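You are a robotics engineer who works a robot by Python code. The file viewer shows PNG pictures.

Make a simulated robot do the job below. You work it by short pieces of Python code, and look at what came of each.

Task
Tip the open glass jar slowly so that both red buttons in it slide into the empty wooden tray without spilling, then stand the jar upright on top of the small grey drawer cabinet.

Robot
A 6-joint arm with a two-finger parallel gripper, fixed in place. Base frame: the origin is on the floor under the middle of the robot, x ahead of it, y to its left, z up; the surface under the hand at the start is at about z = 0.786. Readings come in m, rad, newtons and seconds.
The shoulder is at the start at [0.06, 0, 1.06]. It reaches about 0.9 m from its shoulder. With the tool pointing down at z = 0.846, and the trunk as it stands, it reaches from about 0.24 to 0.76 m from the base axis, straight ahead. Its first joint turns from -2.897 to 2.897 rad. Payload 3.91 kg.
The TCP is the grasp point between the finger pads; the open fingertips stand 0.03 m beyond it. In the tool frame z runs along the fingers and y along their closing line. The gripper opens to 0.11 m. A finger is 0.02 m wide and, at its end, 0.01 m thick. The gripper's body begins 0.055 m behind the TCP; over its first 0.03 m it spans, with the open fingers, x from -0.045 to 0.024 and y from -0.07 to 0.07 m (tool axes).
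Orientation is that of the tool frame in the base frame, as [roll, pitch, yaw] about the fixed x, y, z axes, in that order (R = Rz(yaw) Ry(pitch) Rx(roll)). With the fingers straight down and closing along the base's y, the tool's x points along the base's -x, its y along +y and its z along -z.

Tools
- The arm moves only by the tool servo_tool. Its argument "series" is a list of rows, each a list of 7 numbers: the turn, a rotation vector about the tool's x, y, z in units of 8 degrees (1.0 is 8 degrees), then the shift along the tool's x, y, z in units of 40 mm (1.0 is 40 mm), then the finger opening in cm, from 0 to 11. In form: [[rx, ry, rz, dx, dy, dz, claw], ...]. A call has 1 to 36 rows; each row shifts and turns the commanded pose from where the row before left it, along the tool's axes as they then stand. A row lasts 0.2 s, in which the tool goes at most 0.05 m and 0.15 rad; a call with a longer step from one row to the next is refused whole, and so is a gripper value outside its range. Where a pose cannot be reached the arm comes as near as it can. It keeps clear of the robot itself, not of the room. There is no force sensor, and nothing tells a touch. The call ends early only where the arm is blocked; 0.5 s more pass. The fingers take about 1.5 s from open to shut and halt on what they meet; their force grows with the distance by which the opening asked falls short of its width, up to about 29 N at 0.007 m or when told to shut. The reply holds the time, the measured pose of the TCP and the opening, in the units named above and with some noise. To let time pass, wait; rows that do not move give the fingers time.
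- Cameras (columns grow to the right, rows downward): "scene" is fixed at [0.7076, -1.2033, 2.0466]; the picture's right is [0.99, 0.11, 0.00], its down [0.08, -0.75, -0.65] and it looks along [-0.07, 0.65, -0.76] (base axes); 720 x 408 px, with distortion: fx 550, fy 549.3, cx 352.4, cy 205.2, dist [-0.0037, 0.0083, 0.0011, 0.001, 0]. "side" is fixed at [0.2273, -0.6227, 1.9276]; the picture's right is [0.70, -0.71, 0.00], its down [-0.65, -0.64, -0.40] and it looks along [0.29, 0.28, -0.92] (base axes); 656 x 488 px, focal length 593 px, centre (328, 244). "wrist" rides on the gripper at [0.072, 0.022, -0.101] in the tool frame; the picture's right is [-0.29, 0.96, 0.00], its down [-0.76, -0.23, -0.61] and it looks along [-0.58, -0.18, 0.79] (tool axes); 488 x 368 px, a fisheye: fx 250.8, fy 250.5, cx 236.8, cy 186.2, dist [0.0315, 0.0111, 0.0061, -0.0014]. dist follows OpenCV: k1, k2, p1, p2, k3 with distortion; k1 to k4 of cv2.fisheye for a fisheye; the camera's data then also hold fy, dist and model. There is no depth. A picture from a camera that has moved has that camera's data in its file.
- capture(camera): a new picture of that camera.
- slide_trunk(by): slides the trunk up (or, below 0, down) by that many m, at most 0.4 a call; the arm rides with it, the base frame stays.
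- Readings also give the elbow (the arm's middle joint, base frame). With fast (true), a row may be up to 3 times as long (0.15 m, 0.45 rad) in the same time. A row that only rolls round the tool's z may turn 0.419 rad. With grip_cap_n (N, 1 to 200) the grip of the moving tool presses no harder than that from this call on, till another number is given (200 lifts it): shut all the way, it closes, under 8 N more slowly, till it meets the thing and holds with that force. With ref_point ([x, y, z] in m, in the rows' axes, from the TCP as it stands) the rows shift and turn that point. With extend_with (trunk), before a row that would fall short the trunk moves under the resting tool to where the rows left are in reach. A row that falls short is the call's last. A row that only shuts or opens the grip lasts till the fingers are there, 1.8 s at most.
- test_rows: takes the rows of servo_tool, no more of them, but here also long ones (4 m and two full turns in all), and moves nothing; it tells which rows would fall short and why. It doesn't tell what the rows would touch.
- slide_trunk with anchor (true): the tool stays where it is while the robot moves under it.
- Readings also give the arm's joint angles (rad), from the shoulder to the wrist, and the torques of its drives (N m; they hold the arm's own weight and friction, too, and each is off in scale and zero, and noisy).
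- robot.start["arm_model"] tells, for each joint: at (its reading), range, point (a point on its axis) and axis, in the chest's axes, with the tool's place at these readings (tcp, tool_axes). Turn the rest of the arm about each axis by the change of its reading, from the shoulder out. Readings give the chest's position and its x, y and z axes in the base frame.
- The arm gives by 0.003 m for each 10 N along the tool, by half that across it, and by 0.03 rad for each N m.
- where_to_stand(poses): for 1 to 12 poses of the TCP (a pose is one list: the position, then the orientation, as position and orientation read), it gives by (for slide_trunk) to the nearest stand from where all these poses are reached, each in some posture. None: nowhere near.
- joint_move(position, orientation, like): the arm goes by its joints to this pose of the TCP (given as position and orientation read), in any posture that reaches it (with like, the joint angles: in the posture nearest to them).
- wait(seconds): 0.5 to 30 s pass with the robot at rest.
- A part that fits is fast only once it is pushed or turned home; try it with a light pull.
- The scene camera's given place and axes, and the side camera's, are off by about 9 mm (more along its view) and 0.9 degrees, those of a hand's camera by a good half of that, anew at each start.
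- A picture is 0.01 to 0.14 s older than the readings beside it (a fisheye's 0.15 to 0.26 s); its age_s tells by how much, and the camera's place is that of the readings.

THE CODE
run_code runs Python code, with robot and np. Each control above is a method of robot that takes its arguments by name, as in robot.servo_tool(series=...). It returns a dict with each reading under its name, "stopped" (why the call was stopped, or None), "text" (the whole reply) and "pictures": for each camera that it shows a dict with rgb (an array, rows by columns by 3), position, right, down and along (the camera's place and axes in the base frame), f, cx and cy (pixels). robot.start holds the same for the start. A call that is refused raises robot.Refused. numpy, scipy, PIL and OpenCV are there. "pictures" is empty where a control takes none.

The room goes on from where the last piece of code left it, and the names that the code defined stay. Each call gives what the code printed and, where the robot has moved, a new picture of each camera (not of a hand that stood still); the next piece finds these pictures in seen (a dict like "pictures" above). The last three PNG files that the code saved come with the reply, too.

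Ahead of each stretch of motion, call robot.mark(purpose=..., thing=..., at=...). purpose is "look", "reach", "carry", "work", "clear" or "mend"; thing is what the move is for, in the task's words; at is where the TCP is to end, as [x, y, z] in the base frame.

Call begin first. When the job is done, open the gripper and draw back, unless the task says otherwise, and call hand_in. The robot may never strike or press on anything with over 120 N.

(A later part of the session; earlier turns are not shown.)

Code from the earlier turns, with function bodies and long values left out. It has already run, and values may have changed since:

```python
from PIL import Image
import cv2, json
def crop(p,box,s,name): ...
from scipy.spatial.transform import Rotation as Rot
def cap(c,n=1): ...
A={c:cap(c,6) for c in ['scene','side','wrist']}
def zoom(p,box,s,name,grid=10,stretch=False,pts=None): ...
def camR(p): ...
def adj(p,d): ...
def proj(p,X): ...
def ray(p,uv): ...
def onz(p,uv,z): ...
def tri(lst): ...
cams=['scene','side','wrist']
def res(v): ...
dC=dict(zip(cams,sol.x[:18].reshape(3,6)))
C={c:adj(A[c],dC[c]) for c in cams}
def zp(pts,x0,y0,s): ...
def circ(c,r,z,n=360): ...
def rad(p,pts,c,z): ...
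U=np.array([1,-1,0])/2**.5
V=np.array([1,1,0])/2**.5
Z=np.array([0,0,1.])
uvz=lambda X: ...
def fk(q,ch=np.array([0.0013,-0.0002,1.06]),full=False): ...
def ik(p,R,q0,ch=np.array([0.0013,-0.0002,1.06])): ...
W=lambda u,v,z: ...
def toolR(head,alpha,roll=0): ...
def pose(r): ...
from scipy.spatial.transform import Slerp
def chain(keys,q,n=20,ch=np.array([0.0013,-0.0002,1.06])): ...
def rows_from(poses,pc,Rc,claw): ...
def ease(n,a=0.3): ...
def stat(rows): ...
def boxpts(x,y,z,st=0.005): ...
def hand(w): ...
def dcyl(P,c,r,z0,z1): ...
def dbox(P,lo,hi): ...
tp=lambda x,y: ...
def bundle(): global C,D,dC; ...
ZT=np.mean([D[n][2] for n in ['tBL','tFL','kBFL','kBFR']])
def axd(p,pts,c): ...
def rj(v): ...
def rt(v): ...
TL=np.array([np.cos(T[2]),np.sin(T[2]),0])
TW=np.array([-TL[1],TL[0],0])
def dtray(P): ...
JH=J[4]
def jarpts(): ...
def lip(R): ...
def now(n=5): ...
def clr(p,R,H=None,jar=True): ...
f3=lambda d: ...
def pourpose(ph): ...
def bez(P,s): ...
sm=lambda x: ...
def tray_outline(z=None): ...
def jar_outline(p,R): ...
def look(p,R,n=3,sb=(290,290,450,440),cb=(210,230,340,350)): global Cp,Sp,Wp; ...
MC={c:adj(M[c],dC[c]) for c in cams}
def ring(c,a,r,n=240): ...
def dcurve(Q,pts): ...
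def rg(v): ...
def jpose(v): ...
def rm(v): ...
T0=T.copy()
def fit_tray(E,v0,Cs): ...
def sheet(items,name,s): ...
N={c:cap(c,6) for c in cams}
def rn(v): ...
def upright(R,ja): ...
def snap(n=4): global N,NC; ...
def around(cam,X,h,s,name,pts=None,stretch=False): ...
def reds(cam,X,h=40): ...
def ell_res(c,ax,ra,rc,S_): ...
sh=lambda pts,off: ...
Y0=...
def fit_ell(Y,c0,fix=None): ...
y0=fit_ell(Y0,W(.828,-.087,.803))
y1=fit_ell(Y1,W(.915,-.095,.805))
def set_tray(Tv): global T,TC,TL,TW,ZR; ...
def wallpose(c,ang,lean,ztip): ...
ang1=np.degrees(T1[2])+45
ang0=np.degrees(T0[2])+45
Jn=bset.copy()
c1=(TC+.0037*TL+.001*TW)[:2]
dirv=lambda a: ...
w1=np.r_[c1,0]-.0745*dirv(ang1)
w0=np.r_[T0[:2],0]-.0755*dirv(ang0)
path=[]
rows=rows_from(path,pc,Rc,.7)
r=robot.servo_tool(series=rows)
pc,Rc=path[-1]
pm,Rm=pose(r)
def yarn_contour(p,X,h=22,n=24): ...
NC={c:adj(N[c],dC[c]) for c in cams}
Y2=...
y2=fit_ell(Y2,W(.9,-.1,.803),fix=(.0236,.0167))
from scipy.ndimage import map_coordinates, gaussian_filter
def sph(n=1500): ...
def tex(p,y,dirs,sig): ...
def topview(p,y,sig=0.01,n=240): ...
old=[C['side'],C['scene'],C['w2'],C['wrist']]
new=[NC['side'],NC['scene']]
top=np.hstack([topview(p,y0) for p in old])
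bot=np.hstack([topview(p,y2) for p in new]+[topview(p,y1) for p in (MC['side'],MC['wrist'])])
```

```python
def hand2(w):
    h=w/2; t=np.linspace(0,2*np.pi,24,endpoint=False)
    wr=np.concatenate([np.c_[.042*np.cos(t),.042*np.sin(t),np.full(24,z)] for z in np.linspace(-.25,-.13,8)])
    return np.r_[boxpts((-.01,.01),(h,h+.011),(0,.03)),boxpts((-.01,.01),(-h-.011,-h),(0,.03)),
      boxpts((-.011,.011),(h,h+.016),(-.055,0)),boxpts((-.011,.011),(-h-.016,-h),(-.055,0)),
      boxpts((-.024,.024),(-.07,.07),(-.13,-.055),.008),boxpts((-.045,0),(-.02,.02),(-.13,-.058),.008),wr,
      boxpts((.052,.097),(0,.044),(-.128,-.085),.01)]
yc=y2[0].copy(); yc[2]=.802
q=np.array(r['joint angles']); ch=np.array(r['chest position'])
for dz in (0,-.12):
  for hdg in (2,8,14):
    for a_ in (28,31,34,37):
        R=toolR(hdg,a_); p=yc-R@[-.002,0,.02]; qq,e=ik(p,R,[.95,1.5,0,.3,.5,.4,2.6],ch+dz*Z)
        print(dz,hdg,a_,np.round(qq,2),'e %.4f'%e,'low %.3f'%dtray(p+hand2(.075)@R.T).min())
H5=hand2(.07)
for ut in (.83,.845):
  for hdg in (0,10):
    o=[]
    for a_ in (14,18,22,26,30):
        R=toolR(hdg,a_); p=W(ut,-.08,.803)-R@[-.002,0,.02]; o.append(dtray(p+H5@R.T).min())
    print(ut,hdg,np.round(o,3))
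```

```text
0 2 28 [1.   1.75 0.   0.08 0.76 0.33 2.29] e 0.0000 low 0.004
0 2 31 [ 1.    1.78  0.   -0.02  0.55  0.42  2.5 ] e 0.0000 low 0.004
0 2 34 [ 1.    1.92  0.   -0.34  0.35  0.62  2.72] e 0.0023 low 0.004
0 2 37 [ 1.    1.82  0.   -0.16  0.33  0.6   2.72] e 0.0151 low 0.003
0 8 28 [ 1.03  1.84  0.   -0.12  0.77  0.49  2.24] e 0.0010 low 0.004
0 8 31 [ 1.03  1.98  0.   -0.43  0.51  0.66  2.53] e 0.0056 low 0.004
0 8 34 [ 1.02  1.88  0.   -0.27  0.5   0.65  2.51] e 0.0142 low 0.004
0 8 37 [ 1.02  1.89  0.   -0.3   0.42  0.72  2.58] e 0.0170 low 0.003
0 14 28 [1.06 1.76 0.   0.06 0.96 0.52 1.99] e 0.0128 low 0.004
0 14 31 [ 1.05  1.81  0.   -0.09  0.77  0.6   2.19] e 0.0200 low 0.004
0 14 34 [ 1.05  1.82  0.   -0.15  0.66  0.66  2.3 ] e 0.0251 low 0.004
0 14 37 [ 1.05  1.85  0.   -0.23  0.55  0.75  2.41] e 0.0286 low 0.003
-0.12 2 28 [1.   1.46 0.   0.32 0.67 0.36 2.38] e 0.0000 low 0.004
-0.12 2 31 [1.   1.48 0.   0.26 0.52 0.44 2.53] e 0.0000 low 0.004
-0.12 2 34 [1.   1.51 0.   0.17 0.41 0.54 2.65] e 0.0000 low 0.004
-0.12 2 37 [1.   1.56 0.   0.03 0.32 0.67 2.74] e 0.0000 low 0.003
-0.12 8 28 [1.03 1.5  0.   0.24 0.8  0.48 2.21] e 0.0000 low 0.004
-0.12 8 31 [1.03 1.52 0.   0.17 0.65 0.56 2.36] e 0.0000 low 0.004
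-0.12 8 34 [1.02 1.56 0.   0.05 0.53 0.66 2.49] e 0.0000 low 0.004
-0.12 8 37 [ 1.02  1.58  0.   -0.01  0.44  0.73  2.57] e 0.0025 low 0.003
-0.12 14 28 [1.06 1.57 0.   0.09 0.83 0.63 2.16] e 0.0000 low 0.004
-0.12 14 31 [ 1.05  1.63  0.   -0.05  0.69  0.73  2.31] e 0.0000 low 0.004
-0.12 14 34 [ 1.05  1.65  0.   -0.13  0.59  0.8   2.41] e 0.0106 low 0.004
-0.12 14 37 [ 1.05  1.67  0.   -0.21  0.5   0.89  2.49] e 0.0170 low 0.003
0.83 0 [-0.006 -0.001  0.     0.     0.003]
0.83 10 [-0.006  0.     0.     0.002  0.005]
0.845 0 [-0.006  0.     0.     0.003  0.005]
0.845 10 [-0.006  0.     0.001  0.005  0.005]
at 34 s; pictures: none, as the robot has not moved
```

```python
Ry=toolR(2,28); py=yc-Ry@[-.003,0,.021]; pyp=py-.05*Ry[:,2]+.008*Z
sl=Slerp([0,1],Rot.from_matrix([Rc,Ry]))
path=[]; claws=[]; q=np.array(r['joint angles'])
for s in ease(24,.25):
    p=bez([pc,pc+.075*Z,pc+(pyp-pc)*.3+.07*Z,pyp-.07*Ry[:,2]+.01*Z,pyp],s); R=sl(sm((s-.1)/.88)).as_matrix()
    w=2.0 if s<.2 else 7.6
    path.append((p,R)); claws.append(w); q,e=ik(p,R,q,ch); P=p+hand2(w/100)@R.T
    print('%.2f'%s,uvz(p),np.round(q,2),'e %.4f jar %.3f'%(e,dcyl(P,Jn,.043,ZT,ZT+JH).min()),'tray %.3f cab %.3f'%(dtray(P).min(),dbox(P,(.799,.118,.78),(1.096,.31,.9922)).min()))
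rows=rows_from(path,pc,Rc,claws); stat(rows)
print(robot.test_rows(series=rows+rows_from([(pyp+(py-pyp)*s,Ry) for s in(.5,1,1.08)],pyp,Ry,7.6))['text'])
```

```text
0.00 [0.5938 0.0073 0.8262] [ 0.84  1.05  0.    1.2  -0.03  0.84  2.09] e 0.0000 jar 0.026 tray 0.003 cab 0.130
0.02 [0.5939 0.0073 0.8299] [ 0.84  1.05  0.    1.2  -0.03  0.85  2.09] e 0.0000 jar 0.027 tray 0.003 cab 0.130
0.04 [0.5945 0.007  0.8369] [ 0.84  1.03  0.    1.2  -0.03  0.86  2.09] e 0.0000 jar 0.028 tray 0.005 cab 0.130
0.08 [0.5965 0.0061 0.8464] [ 0.84  1.02  0.    1.2  -0.03  0.88  2.09] e 0.0000 jar 0.031 tray 0.011 cab 0.128
0.13 [0.6006 0.0042 0.8567] [ 0.85  1.01  0.    1.18 -0.03  0.91  2.09] e 0.0000 jar 0.038 tray 0.020 cab 0.125
0.18 [0.6073 0.001  0.8662] [ 0.86  1.    0.    1.16 -0.01  0.91  2.09] e 0.0000 jar 0.049 tray 0.029 cab 0.122
0.23 [ 0.6161 -0.0033  0.874 ] [0.87 0.99 0.   1.15 0.02 0.9  2.09] e 0.0000 jar 0.060 tray 0.036 cab 0.121
0.29 [ 0.6268 -0.0087  0.8801] [0.89 0.98 0.   1.15 0.06 0.86 2.09] e 0.0000 jar 0.073 tray 0.039 cab 0.122
0.34 [ 0.6392 -0.015   0.8846] [0.91 0.98 0.   1.14 0.12 0.81 2.09] e 0.0000 jar 0.085 tray 0.041 cab 0.127
0.39 [ 0.6531 -0.0222  0.8877] [0.94 0.99 0.   1.14 0.2  0.74 2.08] e 0.0000 jar 0.097 tray 0.046 cab 0.132
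0.45 [ 0.6684 -0.0301  0.8894] [0.96 1.   0.   1.14 0.29 0.66 2.06] e 0.0000 jar 0.108 tray 0.054 cab 0.136
0.50 [ 0.6847 -0.0386  0.8899] [0.98 1.01 0.   1.14 0.4  0.58 2.03] e 0.0000 jar 0.120 tray 0.053 cab 0.143
0.55 [ 0.7018 -0.0474  0.8893] [1.   1.04 0.   1.13 0.55 0.5  1.97] e 0.0000 jar 0.132 tray 0.049 cab 0.150
0.61 [ 0.7196 -0.0564  0.8876] [1.01 1.07 0.   1.11 0.73 0.42 1.87] e 0.0000 jar 0.143 tray 0.047 cab 0.142
0.66 [ 0.7378 -0.0653  0.8849] [1.02 1.11 0.   1.08 0.95 0.36 1.74] e 0.0000 jar 0.151 tray 0.045 cab 0.139
0.71 [ 0.756  -0.0738  0.8812] [1.03 1.15 0.   1.04 1.19 0.32 1.57] e 0.0000 jar 0.159 tray 0.044 cab 0.141
0.77 [ 0.7742 -0.0817  0.8767] [1.03 1.21 0.   0.99 1.43 0.29 1.41] e 0.0000 jar 0.169 tray 0.051 cab 0.147
0.82 [ 0.7918 -0.0885  0.8712] [1.03 1.26 0.   0.92 1.63 0.27 1.28] e 0.0000 jar 0.180 tray 0.058 cab 0.147
0.87 [ 0.8086 -0.094   0.8648] [1.03 1.32 0.   0.85 1.74 0.26 1.21] e 0.0000 jar 0.183 tray 0.050 cab 0.147
0.92 [ 0.8228 -0.0974  0.8583] [1.03 1.37 0.   0.77 1.76 0.25 1.23] e 0.0000 jar 0.183 tray 0.048 cab 0.148
0.96 [ 0.8334 -0.0991  0.8527] [1.02 1.41 0.   0.7  1.71 0.24 1.3 ] e 0.0000 jar 0.184 tray 0.043 cab 0.149
0.98 [ 0.8401 -0.0995  0.8485] [1.02 1.44 0.   0.65 1.63 0.24 1.38] e 0.0000 jar 0.186 tray 0.039 cab 0.149
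1.00 [ 0.8433 -0.0995  0.8464] [1.02 1.45 0.   0.63 1.59 0.24 1.42] e 0.0000 jar 0.187 tray 0.037 cab 0.149
1.00 [ 0.8439 -0.0995  0.846 ] [1.02 1.46 0.   0.62 1.58 0.24 1.43] e 0.0000 jar 0.187 tray 0.037 cab 0.149
24 rows; max turn 0.128 rad, max shift 0.020 m
every row is in reach
at 34 s; pictures: scene, wrist, side
```

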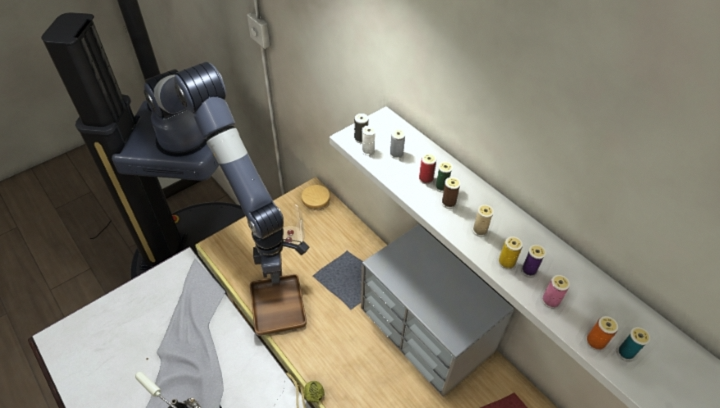

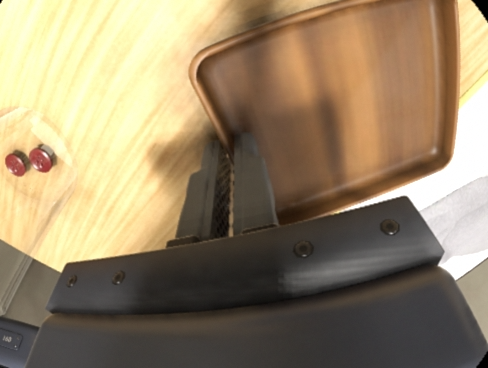

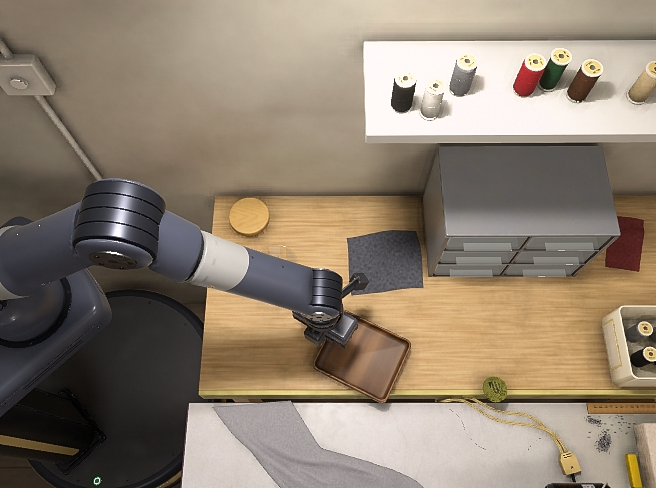

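```python
robot.mark(purpose="mend",thing="ball of yarn",at=[float(x) for x in pyp])
r=robot.servo_tool(series=rows); print(r['text'])
pc,Rc=path[-1]; pm,Rm=pose(r); print('err',pm-pc,Rot.from_matrix(Rc.T@Rm).as_rotvec())
snap(6)
def ellpts(y,p):
    c,ax,ra,rc=y[:4]; f=lambda x:(x-ax*(x@ax))/ra+ax*(x@ax)/rc; e=f(p['position']-c); d=np.linalg.norm(e)
    Q=ring(e/d**2,e,np.sqrt(1-1/d**2),50); al_=Q@ax
    return c+(Q-np.outer(al_,ax))*ra+np.outer(al_,ax)*rc
around('wrist',yc,60,9,'a.png',ellpts(y2,NC['wrist']))
around('side',yc,25,16,'b.png',ellpts(y2,NC['side']))
```

```text
time: 39.7
position: [0.5256, -0.6682, 0.8463]
orientation: [-3.139, -1.078, -0.75]
gripper_width: 0.0764
joint angles: [1.021, 1.45, 0.0, 0.625, 1.559, 0.241, 1.452]
joint torques: [0.31, -26.23, -0.02, -5.99, 0.35, -0.04, -0.1]
elbow: [0.2464, -0.3051, 1.1351]
joints allow a turn about the tool's z of: [1.571, -4.363]
trunk travel left (down, up): [-0.5, 0.09]
chest position: [0.0007, -0.0008, 1.0602]
chest axes: [[1.0, 0.0, -0.0007], [0.0, 1.0, 0.0011], [0.0007, -0.0011, 1.0]]
err [-0.0008 -0.0011  0.0003] [ 0.003  -0.0041 -0.0002]
a.png wrist box 174 72 scale 9
b.png side box 469 363 scale 16
at 40 s; pictures: scene, wrist, side, a.png, b.png
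```

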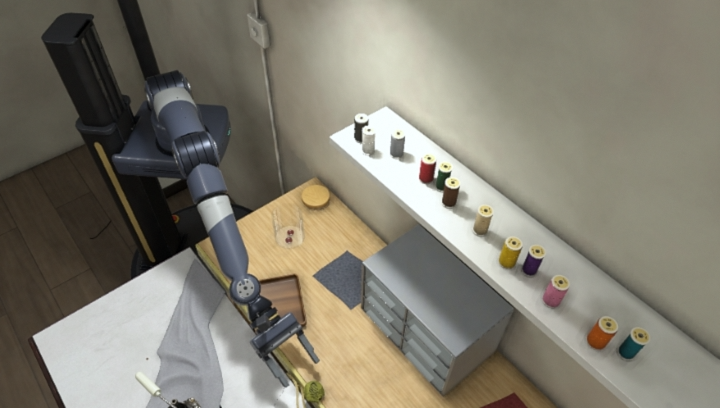

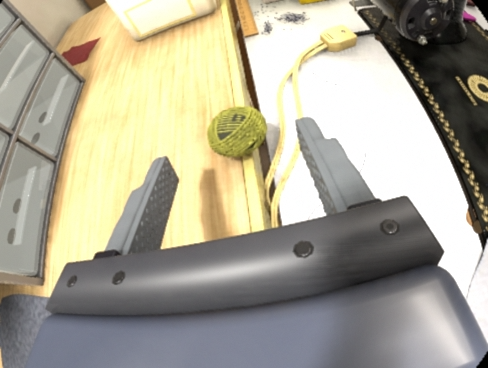

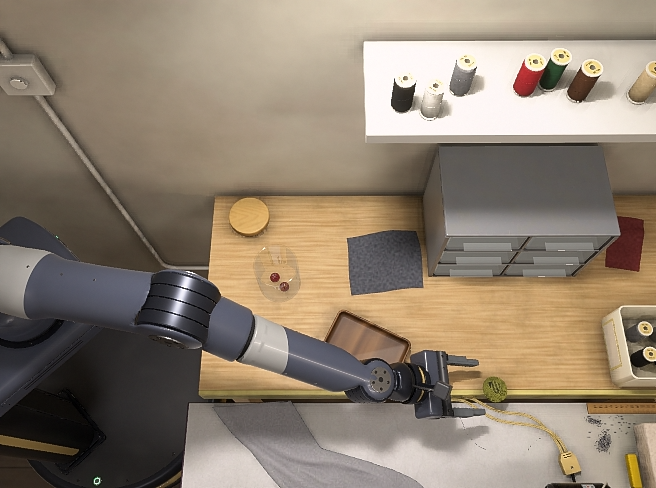

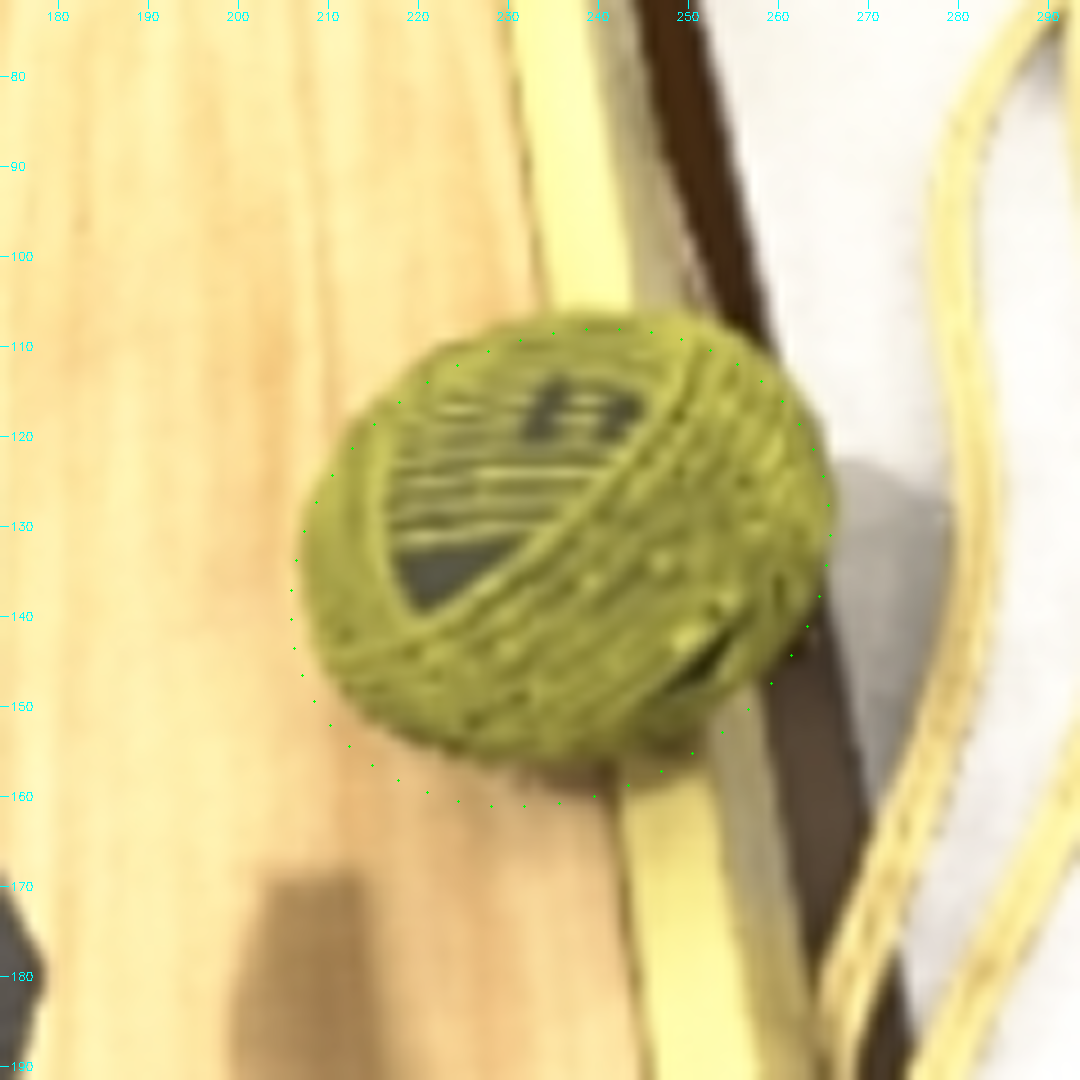

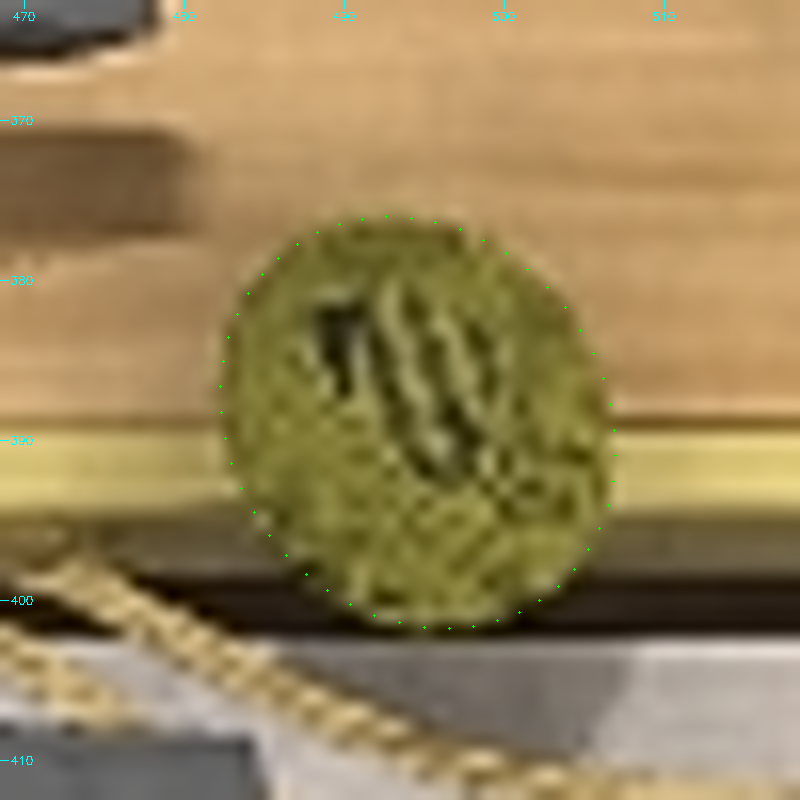

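```python
Wy=NC['wrist']
Y2w=Y2+[(Wy,zp([(298,560),(325,460),(400,380),(490,330),(600,310),(700,322),(785,380),(830,470),(832,560),(795,650),(720,715),(560,768),(440,750),(345,695),(308,630)],174,72,9))]
y2=fit_ell(Y2w,W(.9,-.1,.803))
y0b=fit_ell(Y0,W(.828,-.087,.803),fix=y2[2:])
from scipy.ndimage import gaussian_filter
dirs=sph(3000)
tn,wn=tex(Wy,y2,dirs,1.6); ts,ws=tex(NC['side'],y2,dirs,.8)
def score(Rr,olds,src):
    # Rr: rotation old->new ; old ellipsoid axis follows from it
    tot=0;ws_=0
    for p,sig in olds:
        t,w=tex(p,(y0[0],Rr.T@y2[1],y2[2],y2[3]),dirs@Rr,sig)
        for t2,w2_ in src:
            m=(w>.45)&(w2_>.4)
            if m.sum()<80: continue
            X=np.c_[np.ones(m.sum()),dirs[m]]; a_=t[m]-X@np.linalg.lstsq(X,t[m],rcond=None)[0]; b_=t2[m]-X@np.linalg.lstsq(X,t2[m],rcond=None)[0]
            tot+=m.sum()*(a_@b_)/np.linalg.norm(a_)/np.linalg.norm(b_); ws_+=m.sum()
    return tot/(ws_+300)
mk=lambda v:Rot.from_rotvec(np.radians(v[0]*U+v[1]*V+v[2]*Z)).as_matrix()
from scipy.optimize import minimize
for nm,olds in [('side',[(C['side'],.8)]),('w2',[(C['w2'],.7)]),('wristA',[(C['wrist'],.3)]),('scene',[(C['scene'],.3)]),('all',[(C['side'],.8),(C['w2'],.7),(C['wrist'],.3),(C['scene'],.3)])]:
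    gr=[(a_,b_,c_) for a_ in(-20,-10,0,10,20) for b_ in range(0,51,10) for c_ in range(-40,41,10)]
    sc=[score(mk(v),olds,[(tn,wn),(ts,ws)]) for v in gr]; v0=gr[int(np.argmax(sc))]
    s=minimize(lambda v:-score(mk(v),olds,[(tn,wn),(ts,ws)]),np.array(v0)+.1,method='Powell',options=dict(xtol=.05,maxiter=4))
    print(nm,np.round(s.x),'angle %.0f'%np.linalg.norm(s.x),'corr %.2f'%-s.fun)
```

```text
c [ 0.9055 -0.0981  0.8025] axis [0.2699 0.0415 0.962 ] tilt 16 0.023442011722872375 0.016022029061716552 cost 11.2 low 0.7857769249854024
c [ 0.8261 -0.0859  0.8002] axis [-0.3043 -0.1258  0.9442] tilt 19 0.023442011722872375 0.016022029061716552 cost 4.8 low 0.7832029065203552
side [-8. 27. 12.] angle 31 corr 0.56
w2 [-4. 23. 14.] angle 27 corr 0.48
wristA [-6. 25. 13.] angle 29 corr 0.52
scene [-21.  10.  20.] angle 30 corr 0.44
all [-8. 24. 11.] angle 28 corr 0.53
at 40 s; pictures: none, as the robot has not moved
```

```python
yc=y2[0].copy(); off=np.array([-.003,0,.021]); py=yc-Ry@off
print('tip clearance',dtray(py+hand2(.076)@Ry.T).min(), 'shift',uvz(py-pyp))
q=np.array(r['joint angles']); print(ik(py,Ry,q,ch))
for a_ in (18,20,22):
  for ut in (.83,.84,.85):
    R=Rot.from_rotvec(np.radians(7)*U).as_matrix()@toolR(0,a_); p=W(ut,-.08,.8035)-R@off; P=p+hand2(.07)@R.T; d=dtray(P); d[(P@V<-.108)&(P@U>.72)]=1
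    print(a_,ut,'%.4f'%d.min(),np.round(ik(p,R,[1,1.3,0,.9,2.5,.4,.5],ch)[0],2))
path=[(pc+(py-pc)*s,Ry) for s in ease(9,.4)]
rows=rows_from(path,pm,Rc,7.6)+[[0,0,0,0,0,0,0]]*4
robot.mark(purpose="mend",thing="ball of yarn",at=[float(x) for x in py])
r=robot.servo_tool(series=rows,grip_cap_n=10); print(r['text'])
pc,Rc=path[-1]; pm,Rm=pose(r); print('err',pm-pc,Rot.from_matrix(Rc.T@Rm).as_rotvec())
snap(3); Wg=NC['wrist']; around('wrist',yc,70,7,'a.png',ellpts(y2,NC['wrist']))
```

```text
tip clearance 0.005866709551206939 shift [ 0.0444  0.0007 -0.031 ]
(array([1.0041, 1.7444, 0.    , 0.0878, 0.7604, 0.3269, 2.2871]), np.float64(4.465405122051222e-06))
18 0.83 -0.0005 [1.01 1.48 0.   0.83 2.58 0.48 0.56]
18 0.84 -0.0005 [1.01 1.5  0.   0.78 2.54 0.45 0.59]
18 0.85 -0.0005 [1.   1.52 0.   0.72 2.51 0.42 0.64]
20 0.83 0.0000 [1.01 1.47 0.   0.83 2.51 0.44 0.62]
20 0.84 0.0000 [1.01 1.49 0.   0.77 2.48 0.41 0.66]
20 0.85 0.0000 [1.   1.51 0.   0.71 2.43 0.38 0.71]
22 0.83 0.0000 [1.01 1.46 0.   0.82 2.44 0.4  0.69]
22 0.84 0.0000 [1.01 1.48 0.   0.77 2.39 0.37 0.74]
22 0.85 0.0026 [1.   1.5  0.   0.71 2.33 0.35 0.81]
time: 45.5
position: [0.559, -0.6966, 0.8142]
orientation: [-3.14, -1.079, -0.757]
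gripper_width: 0.0387
joint angles: [1.002, 1.73, 0.0, 0.113, 0.768, 0.314, 2.281]
joint torques: [-0.02, -26.51, -0.19, -6.62, 0.19, -0.58, -0.03]
elbow: [0.2544, -0.3059, 1.0318]
joints allow a turn about the tool's z of: [0.698, -5.236]
trunk travel left (down, up): [-0.5, 0.09]
chest position: [0.0006, -0.0007, 1.0602]
chest axes: [[1.0, 0.0, -0.0006], [0.0, 1.0, 0.0009], [0.0006, -0.0009, 1.0]]
err [ 0.0007  0.0014 -0.0008] [-0.0041 -0.0031  0.0031]
a.png wrist box 163 92 scale 7
at 45 s; pictures: scene, wrist, side, a.png
```

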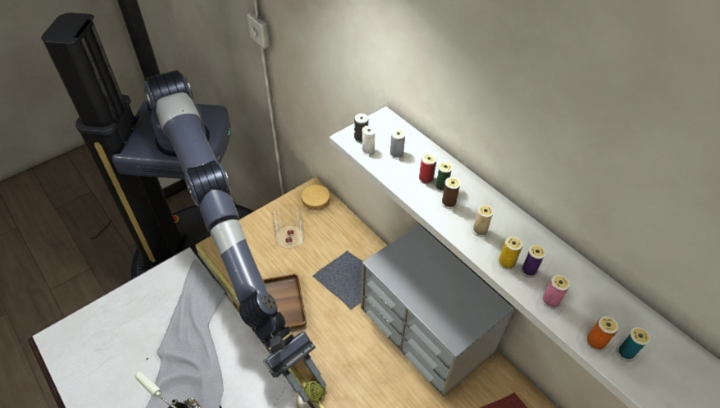

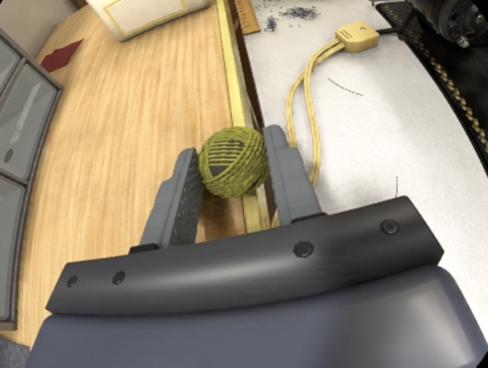

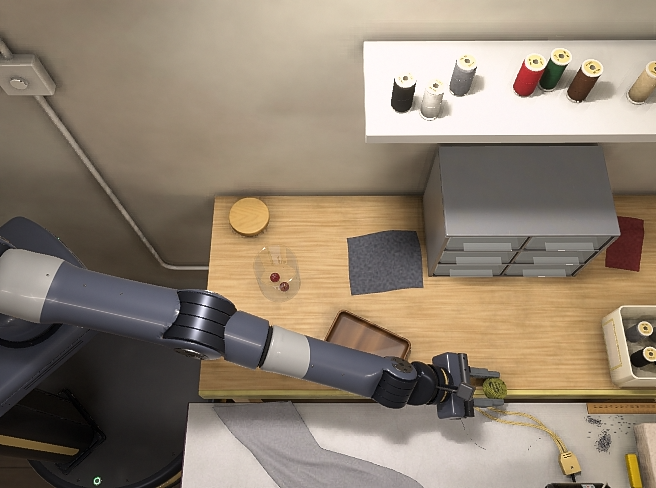

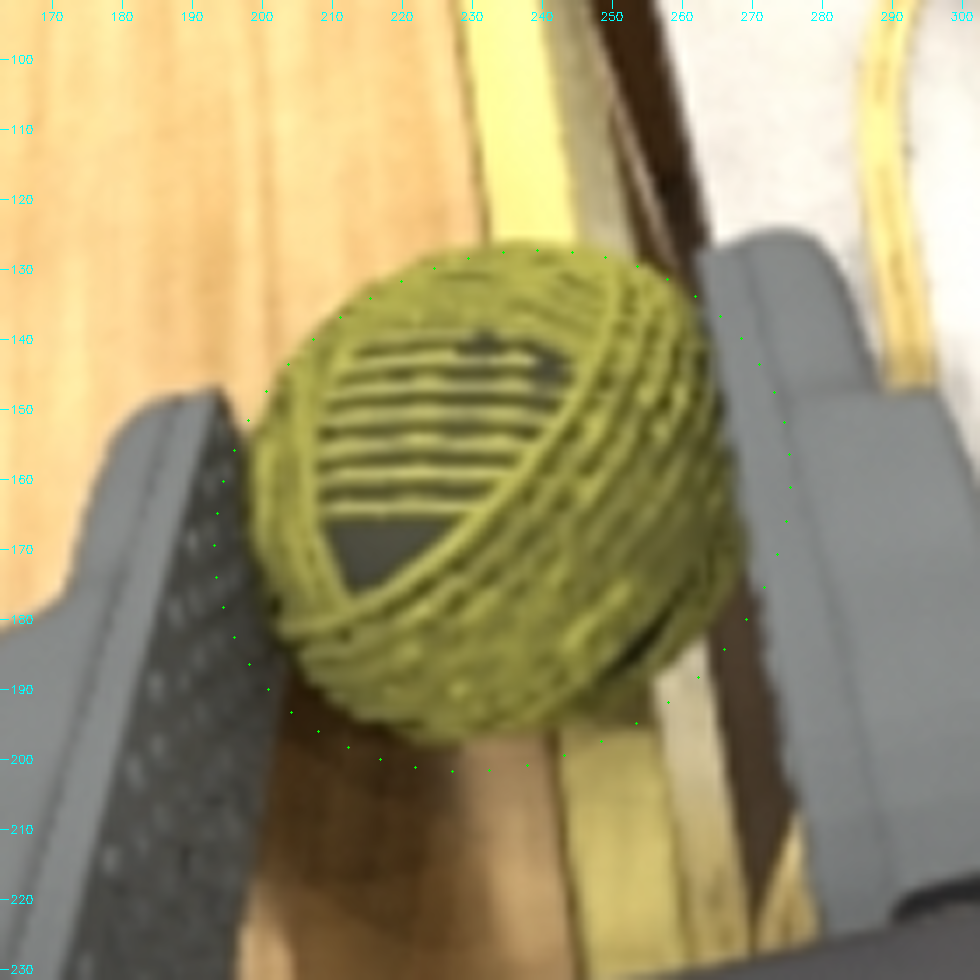

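```python
Tn=T0.copy(); Tn[2]+=np.radians(1.7); Tn[:2]+=(.0005*TL-.0003*TW)[:2]; set_tray(Tn)
off=Rm.T@(yc-pm)+[0,0,.001]
best=None
for a_ in (22,23,24,25):
    R=Rot.from_rotvec(np.radians(7)*U).as_matrix()@toolR(-.5,a_); p=W(.844,-.081,.8045)-R@off; Hh=hand2(.065); P=p+Hh@R.T; d=dtray(P); d[(P@V<-.108)&(P@U>.72)]=1
    print(a_,'%.4f'%d.min(),Hh[d.argmin()])
    if best is None and d.min()>.003: best=(p,R)
pe,Re=best
sl=Slerp([0,1],Rot.from_matrix([Rc,Re])); path=[]; q=np.array(r['joint angles']); Q=[]
for s in ease(18,.3):
    p=bez([pc,pc+.018*Z-.004*U,pe+.018*Z+.004*U,pe],s); R=sl(sm((s-.3)/.65)).as_matrix(); path.append((p,R)); q,e=ik(p,R,q,ch); Q.append(q)
print(np.round(np.array(Q)[:,[3,4,5,6]].T,2))
rows=rows_from(path,pc,Rc,0); stat(rows)
robot.mark(purpose="mend",thing="ball of yarn",at=[float(x) for x in pe])
r=robot.servo_tool(series=rows); print(r['text'])
pc,Rc=path[-1]; pm,Rm=pose(r); print('err',pm-pc,Rot.from_matrix(Rc.T@Rm).as_rotvec())
snap(3); yh=pm+Rm@off; print(uvz(yh)); around('wrist',yh,70,7,'a.png'); around('side',yh,60,8,'b.png')
```

```text
22 0.0004 [-0.045 -0.02  -0.082]
23 0.0023 [-0.045 -0.02  -0.082]
24 0.0040 [-0.045 -0.012 -0.082]
25 0.0057 [-0.045 -0.02  -0.074]
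[[0.09 0.1  0.13 0.18 0.25 0.32 0.39 0.46 0.52 0.58 0.63 0.68 0.71 0.73 0.74 0.75 0.75 0.75]
 [0.76 0.77 0.8  0.85 0.94 1.04 1.18 1.35 1.56 1.76 1.94 2.08 2.18 2.25 2.28 2.29 2.3  2.3 ]
 [0.33 0.32 0.31 0.3  0.28 0.26 0.24 0.23 0.23 0.23 0.25 0.27 0.29 0.31 0.32 0.32 0.32 0.32]
 [2.29 2.27 2.25 2.19 2.1  1.99 1.86 1.69 1.5  1.31 1.15 1.03 0.94 0.89 0.86 0.85 0.84 0.84]]
18 rows; max turn 0.026 rad, max shift 0.007 m
time: 49.5
position: [0.5255, -0.6395, 0.8161]
orientation: [-2.857, -1.135, -1.06]
gripper_width: 0.0389
joint angles: [1.0, 1.47, 0.0, 0.754, 2.327, 0.321, 0.815]
joint torques: [0.52, -26.22, -0.08, -5.72, 0.22, 0.65, -0.04]
elbow: [0.2556, -0.3016, 1.1263]
joints allow a turn about the tool's z of: [2.094, -3.84]
trunk travel left (down, up): [-0.5, 0.09]
chest position: [0.0007, -0.0008, 1.0602]
chest axes: [[1.0, 0.0, -0.0007], [0.0, 1.0, 0.001], [0.0007, -0.001, 1.0]]
err [-0.0005  0.0008  0.0007] [-0.0073  0.0004 -0.0004]
[ 0.8431 -0.081   0.8052]
a.png wrist box 165 88 scale 7
b.png side box 400 319 scale 8
at 49 s; pictures: scene, wrist, side, a.png, b.png
```

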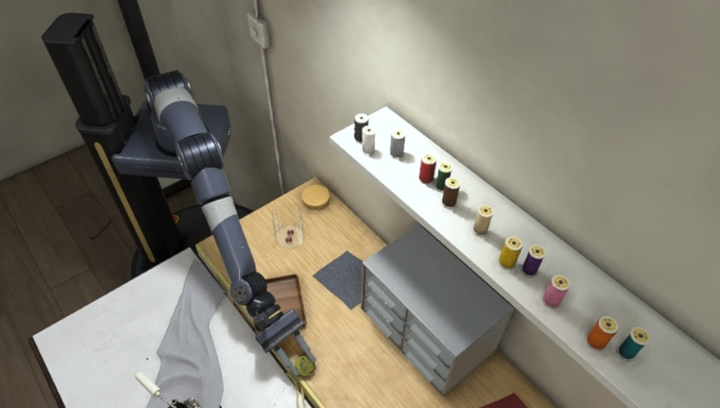

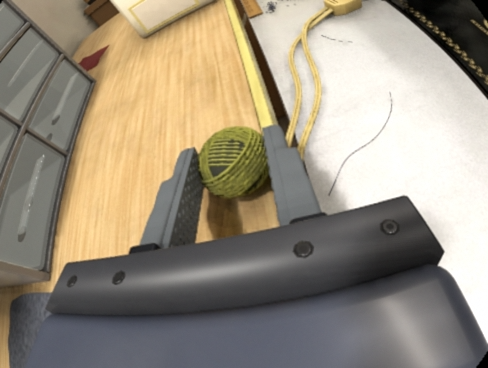

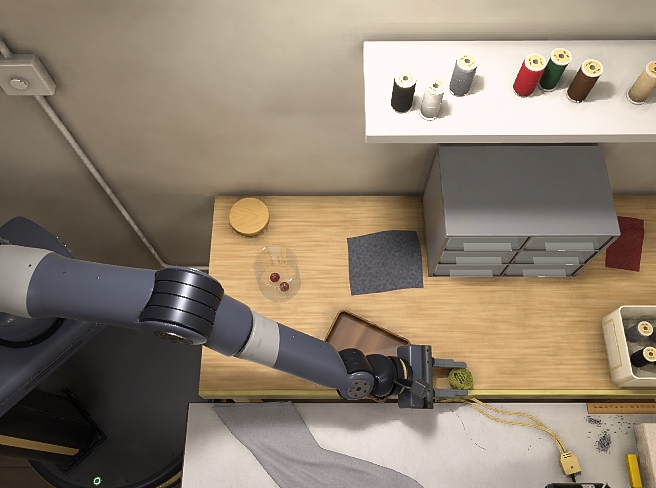

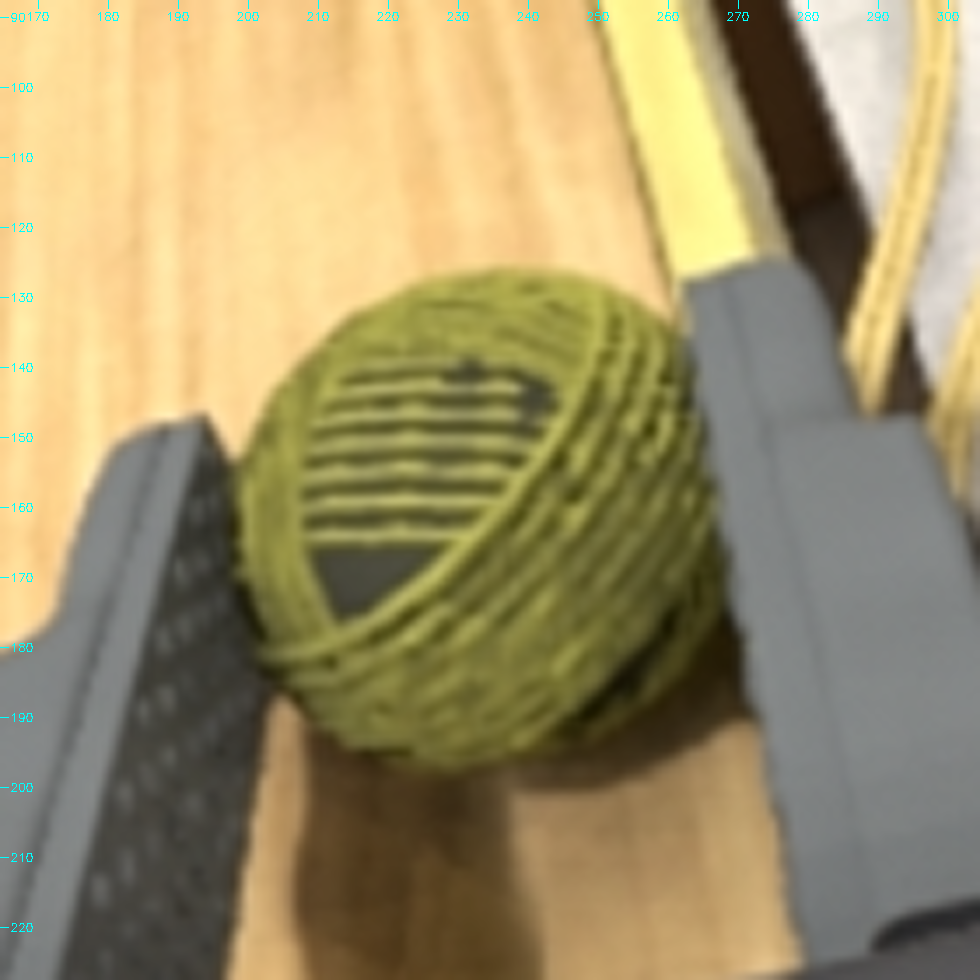

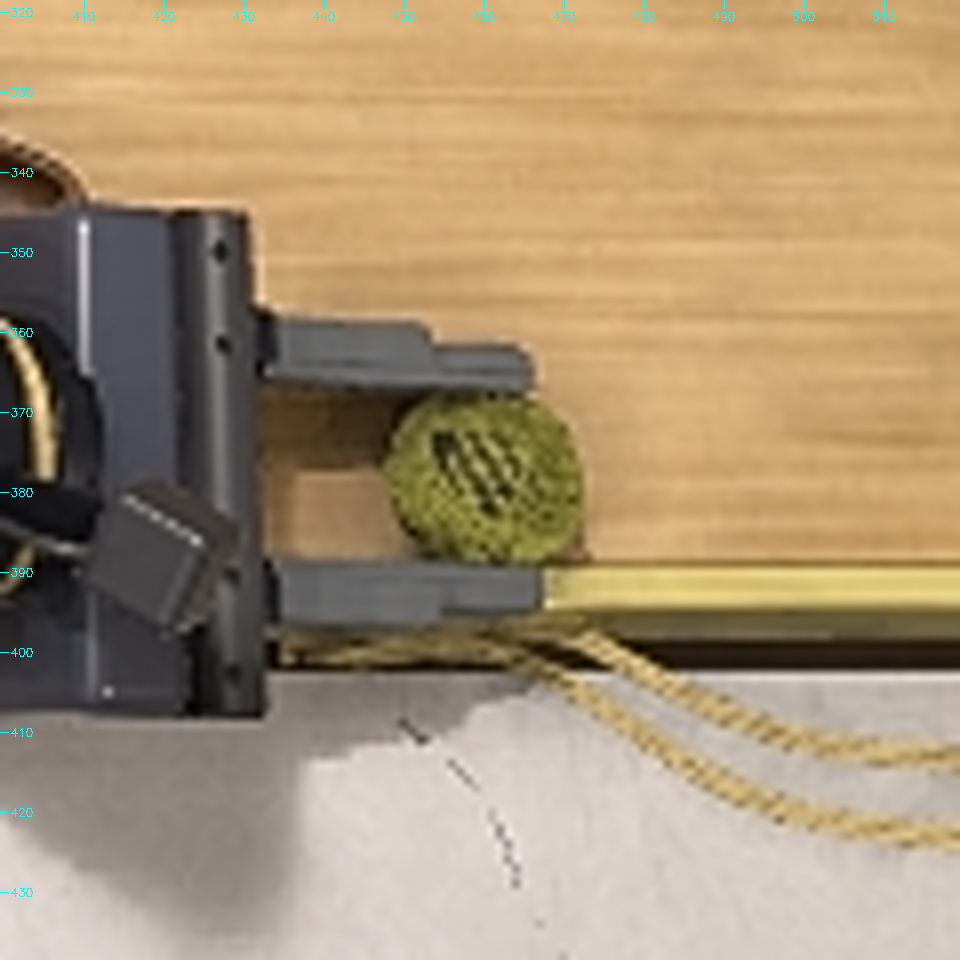

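```python
pd=pc-.002*Z
robot.mark(purpose="mend",thing="ball of yarn",at=[float(x) for x in pd])
r=robot.servo_tool(series=rows_from([(pd,Rc)],pc,Rc,0)+[[0,0,0,0,0,0,6.6]]); print(r['text'])
pc=pd; pm,Rm=pose(r)
snap(8); yh=pm+Rm@off; around('wrist',yh,60,9,'a.png'); around('side',yh,18,18,'b.png'); around('scene',yh,15,20,'c.png')
```

```text
time: 50.4
position: [0.5251, -0.6396, 0.8138]
orientation: [-2.857, -1.135, -1.06]
gripper_width: 0.0658
joint angles: [1.002, 1.47, 0.0, 0.756, 2.33, 0.323, 0.812]
joint torques: [0.42, -26.16, -0.12, -5.57, 0.25, 0.64, -0.07]
elbow: [0.2544, -0.3028, 1.124]
joints allow a turn about the tool's z of: [2.094, -3.84]
trunk travel left (down, up): [-0.5, 0.09]
chest position: [0.0007, -0.0008, 1.0602]
chest axes: [[1.0, 0.0, -0.0007], [0.0, 1.0, 0.001], [0.0007, -0.001, 1.0]]
a.png wrist box 173 102 scale 9
b.png side box 442 361 scale 18
c.png scene box 288 351 scale 20
at 50 s; pictures: scene, wrist, side, a.png, b.png, c.png
```

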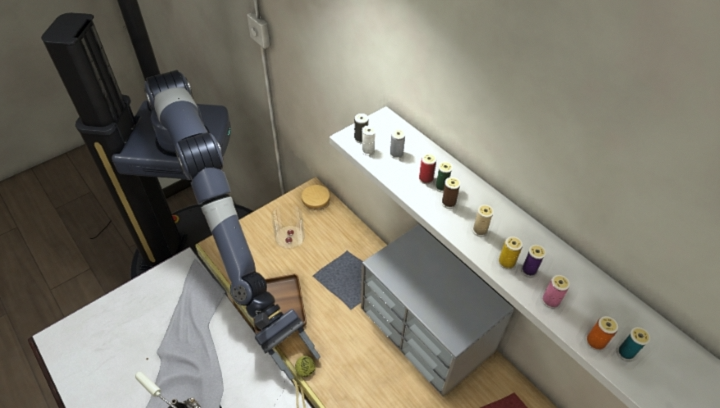

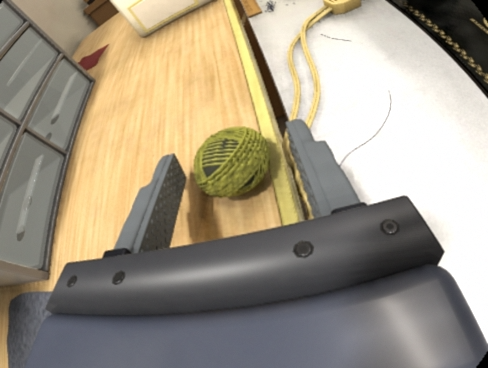

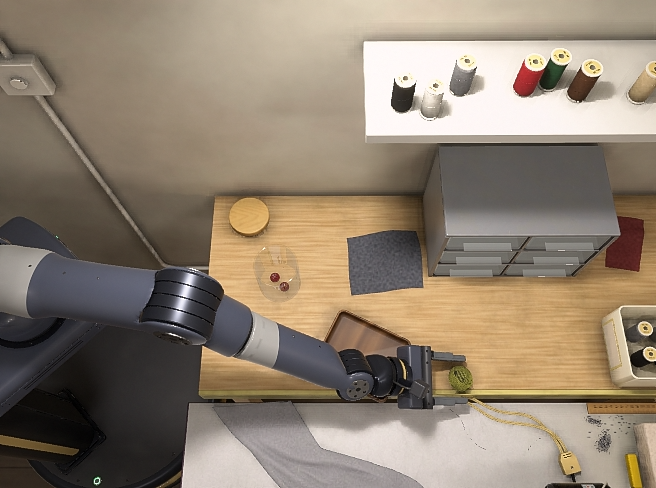

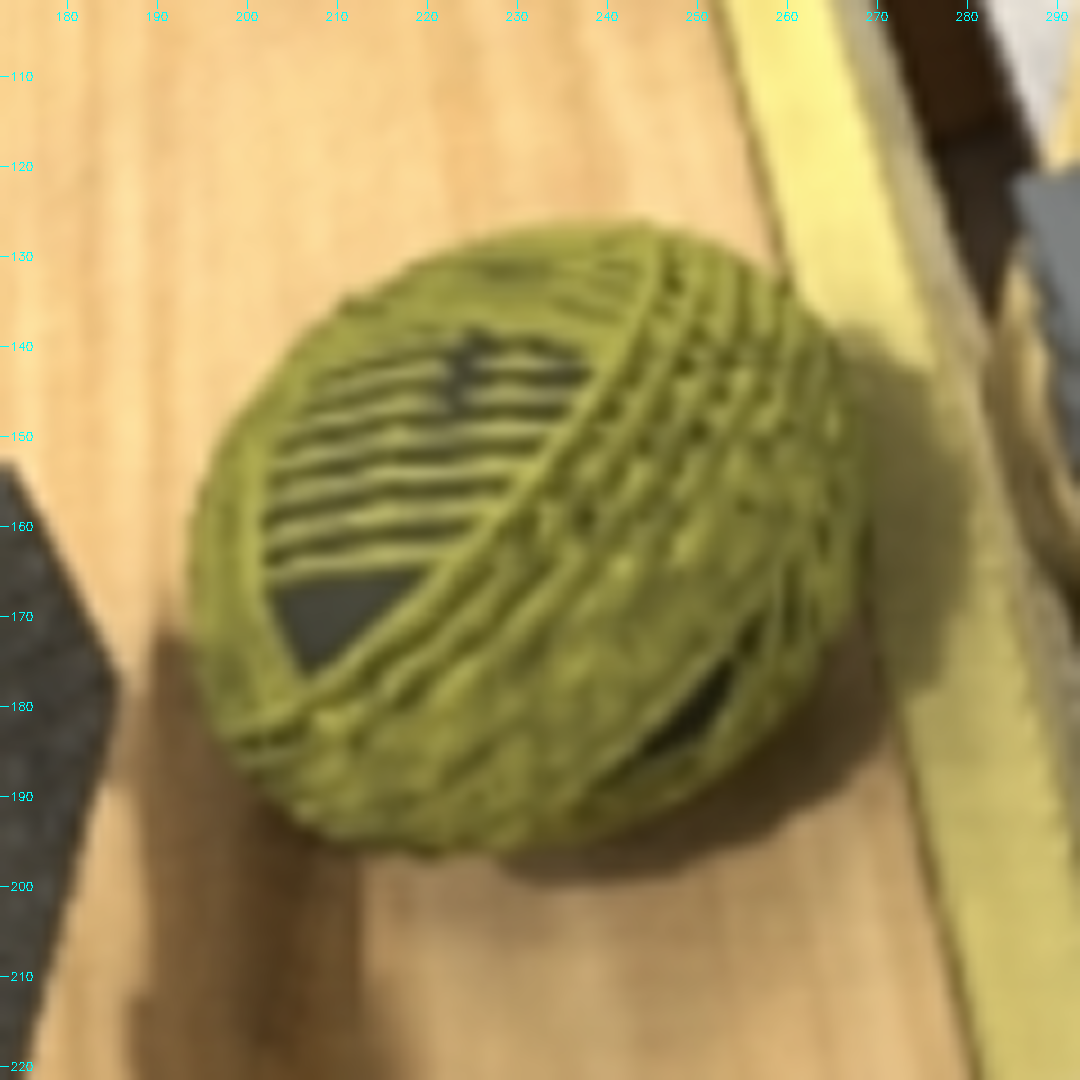

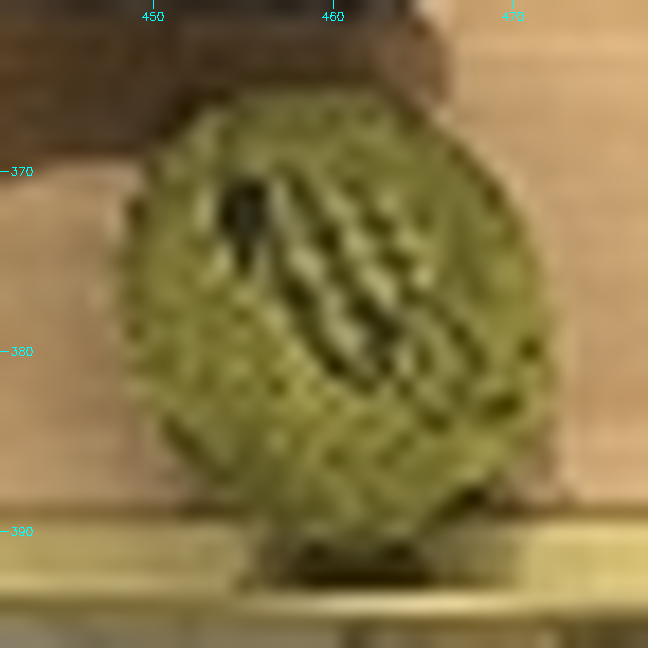

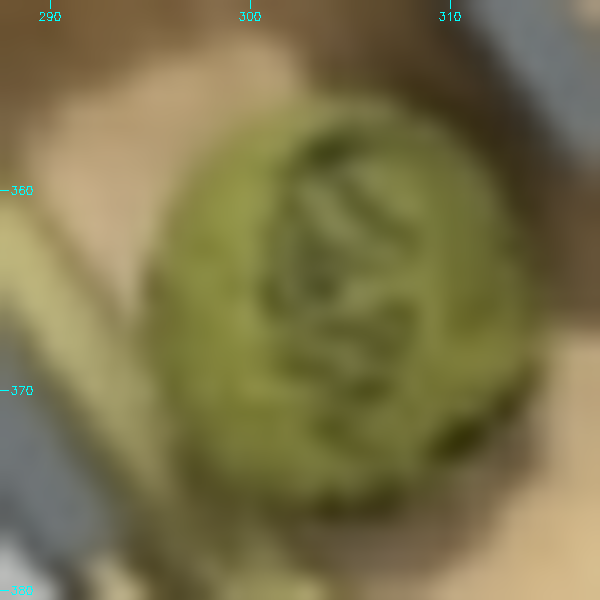

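```python
Y3=[(NC['wrist'],zp([(188,560),(215,450),(290,350),(400,275),(520,228),(630,218),(740,255),(825,340),(868,460),(860,580),(800,690),(690,780),(560,838),(420,858),(290,810),(210,700)],173,102,9)),
(NC['side'],zp([(112,270),(135,175),(210,100),(310,80),(410,105),(490,175),(540,260),(558,360),(530,455),(450,525),(350,545),(250,515),(165,440),(122,350)],442,361,18)),
(NC['scene'],zp([(140,320),(165,210),(235,125),(335,92),(440,120),(510,200),(545,320),(520,405),(430,480),(320,508),(210,490),(160,410)],288,351,20))]
y3=fit_ell(Y3,yh); print('moved',np.linalg.norm((y3[0]-y0[0])[:2]))
def relrot(src,ynew,olds,yold,v0):
    S_=[tex(p,ynew,dirs,s_) for p,s_ in src]
    def sc(v):
        Rr=mk(v); tot=0;n=0
        for p,sig in olds:
            t,w=tex(p,(yold[0],Rr.T@ynew[1],ynew[2],ynew[3]),dirs@Rr,sig)
            for t2,w2_ in S_:
                m=(w>.45)&(w2_>.4)
                if m.sum()<80: continue
                X=np.c_[np.ones(m.sum()),dirs[m]]; a_=t[m]-X@np.linalg.lstsq(X,t[m],rcond=None)[0]; b_=t2[m]-X@np.linalg.lstsq(X,t2[m],rcond=None)[0]
                tot+=m.sum()*(a_@b_)/np.linalg.norm(a_)/np.linalg.norm(b_); n+=m.sum()
        return -tot/(n+300)
    gr=[np.array(v0)+(a_,b_,c_) for a_ in(-10,0,10) for b_ in(-20,-10,0,10,20) for c_ in(-20,-10,0,10,20)]
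    s=minimize(sc,min(gr,key=sc)+.1,method='Powell',options=dict(xtol=.05,maxiter=4)); print(np.round(s.x),'angle %.0f'%np.linalg.norm(s.x),'corr %.2f'%-s.fun); return s.x
src=[(NC['wrist'],2.0),(NC['side'],.8)]
for olds in ([(C['side'],.8)],[(C['w2'],.7)],[(C['wrist'],.3)],[(C['side'],.8),(C['w2'],.7),(C['wrist'],.3),(C['scene'],.3)]):
    relrot(src,y3,olds,y0,(-5,20,10))
print('vs before pick'); relrot(src[:1],y3,[(Wy,1.6)],y2,(0,0,0))
```

```text
c [ 0.8434 -0.0786  0.8042] axis [0.3103 0.108  0.9445] tilt 19 0.023935759356465216 0.01547750544970553 cost 24.2 low 0.7876257465074061
moved 0.018824367353692806
[-9. 28. 14.] angle 32 corr 0.53
[-4. 23. 10.] angle 26 corr 0.39
[-8. 24. 15.] angle 30 corr 0.47
[-8. 23. 12.] angle 27 corr 0.47
vs before pick
[3. 0. 2.] angle 3 corr 0.56
at 50 s; pictures: none, as the robot has not moved
```

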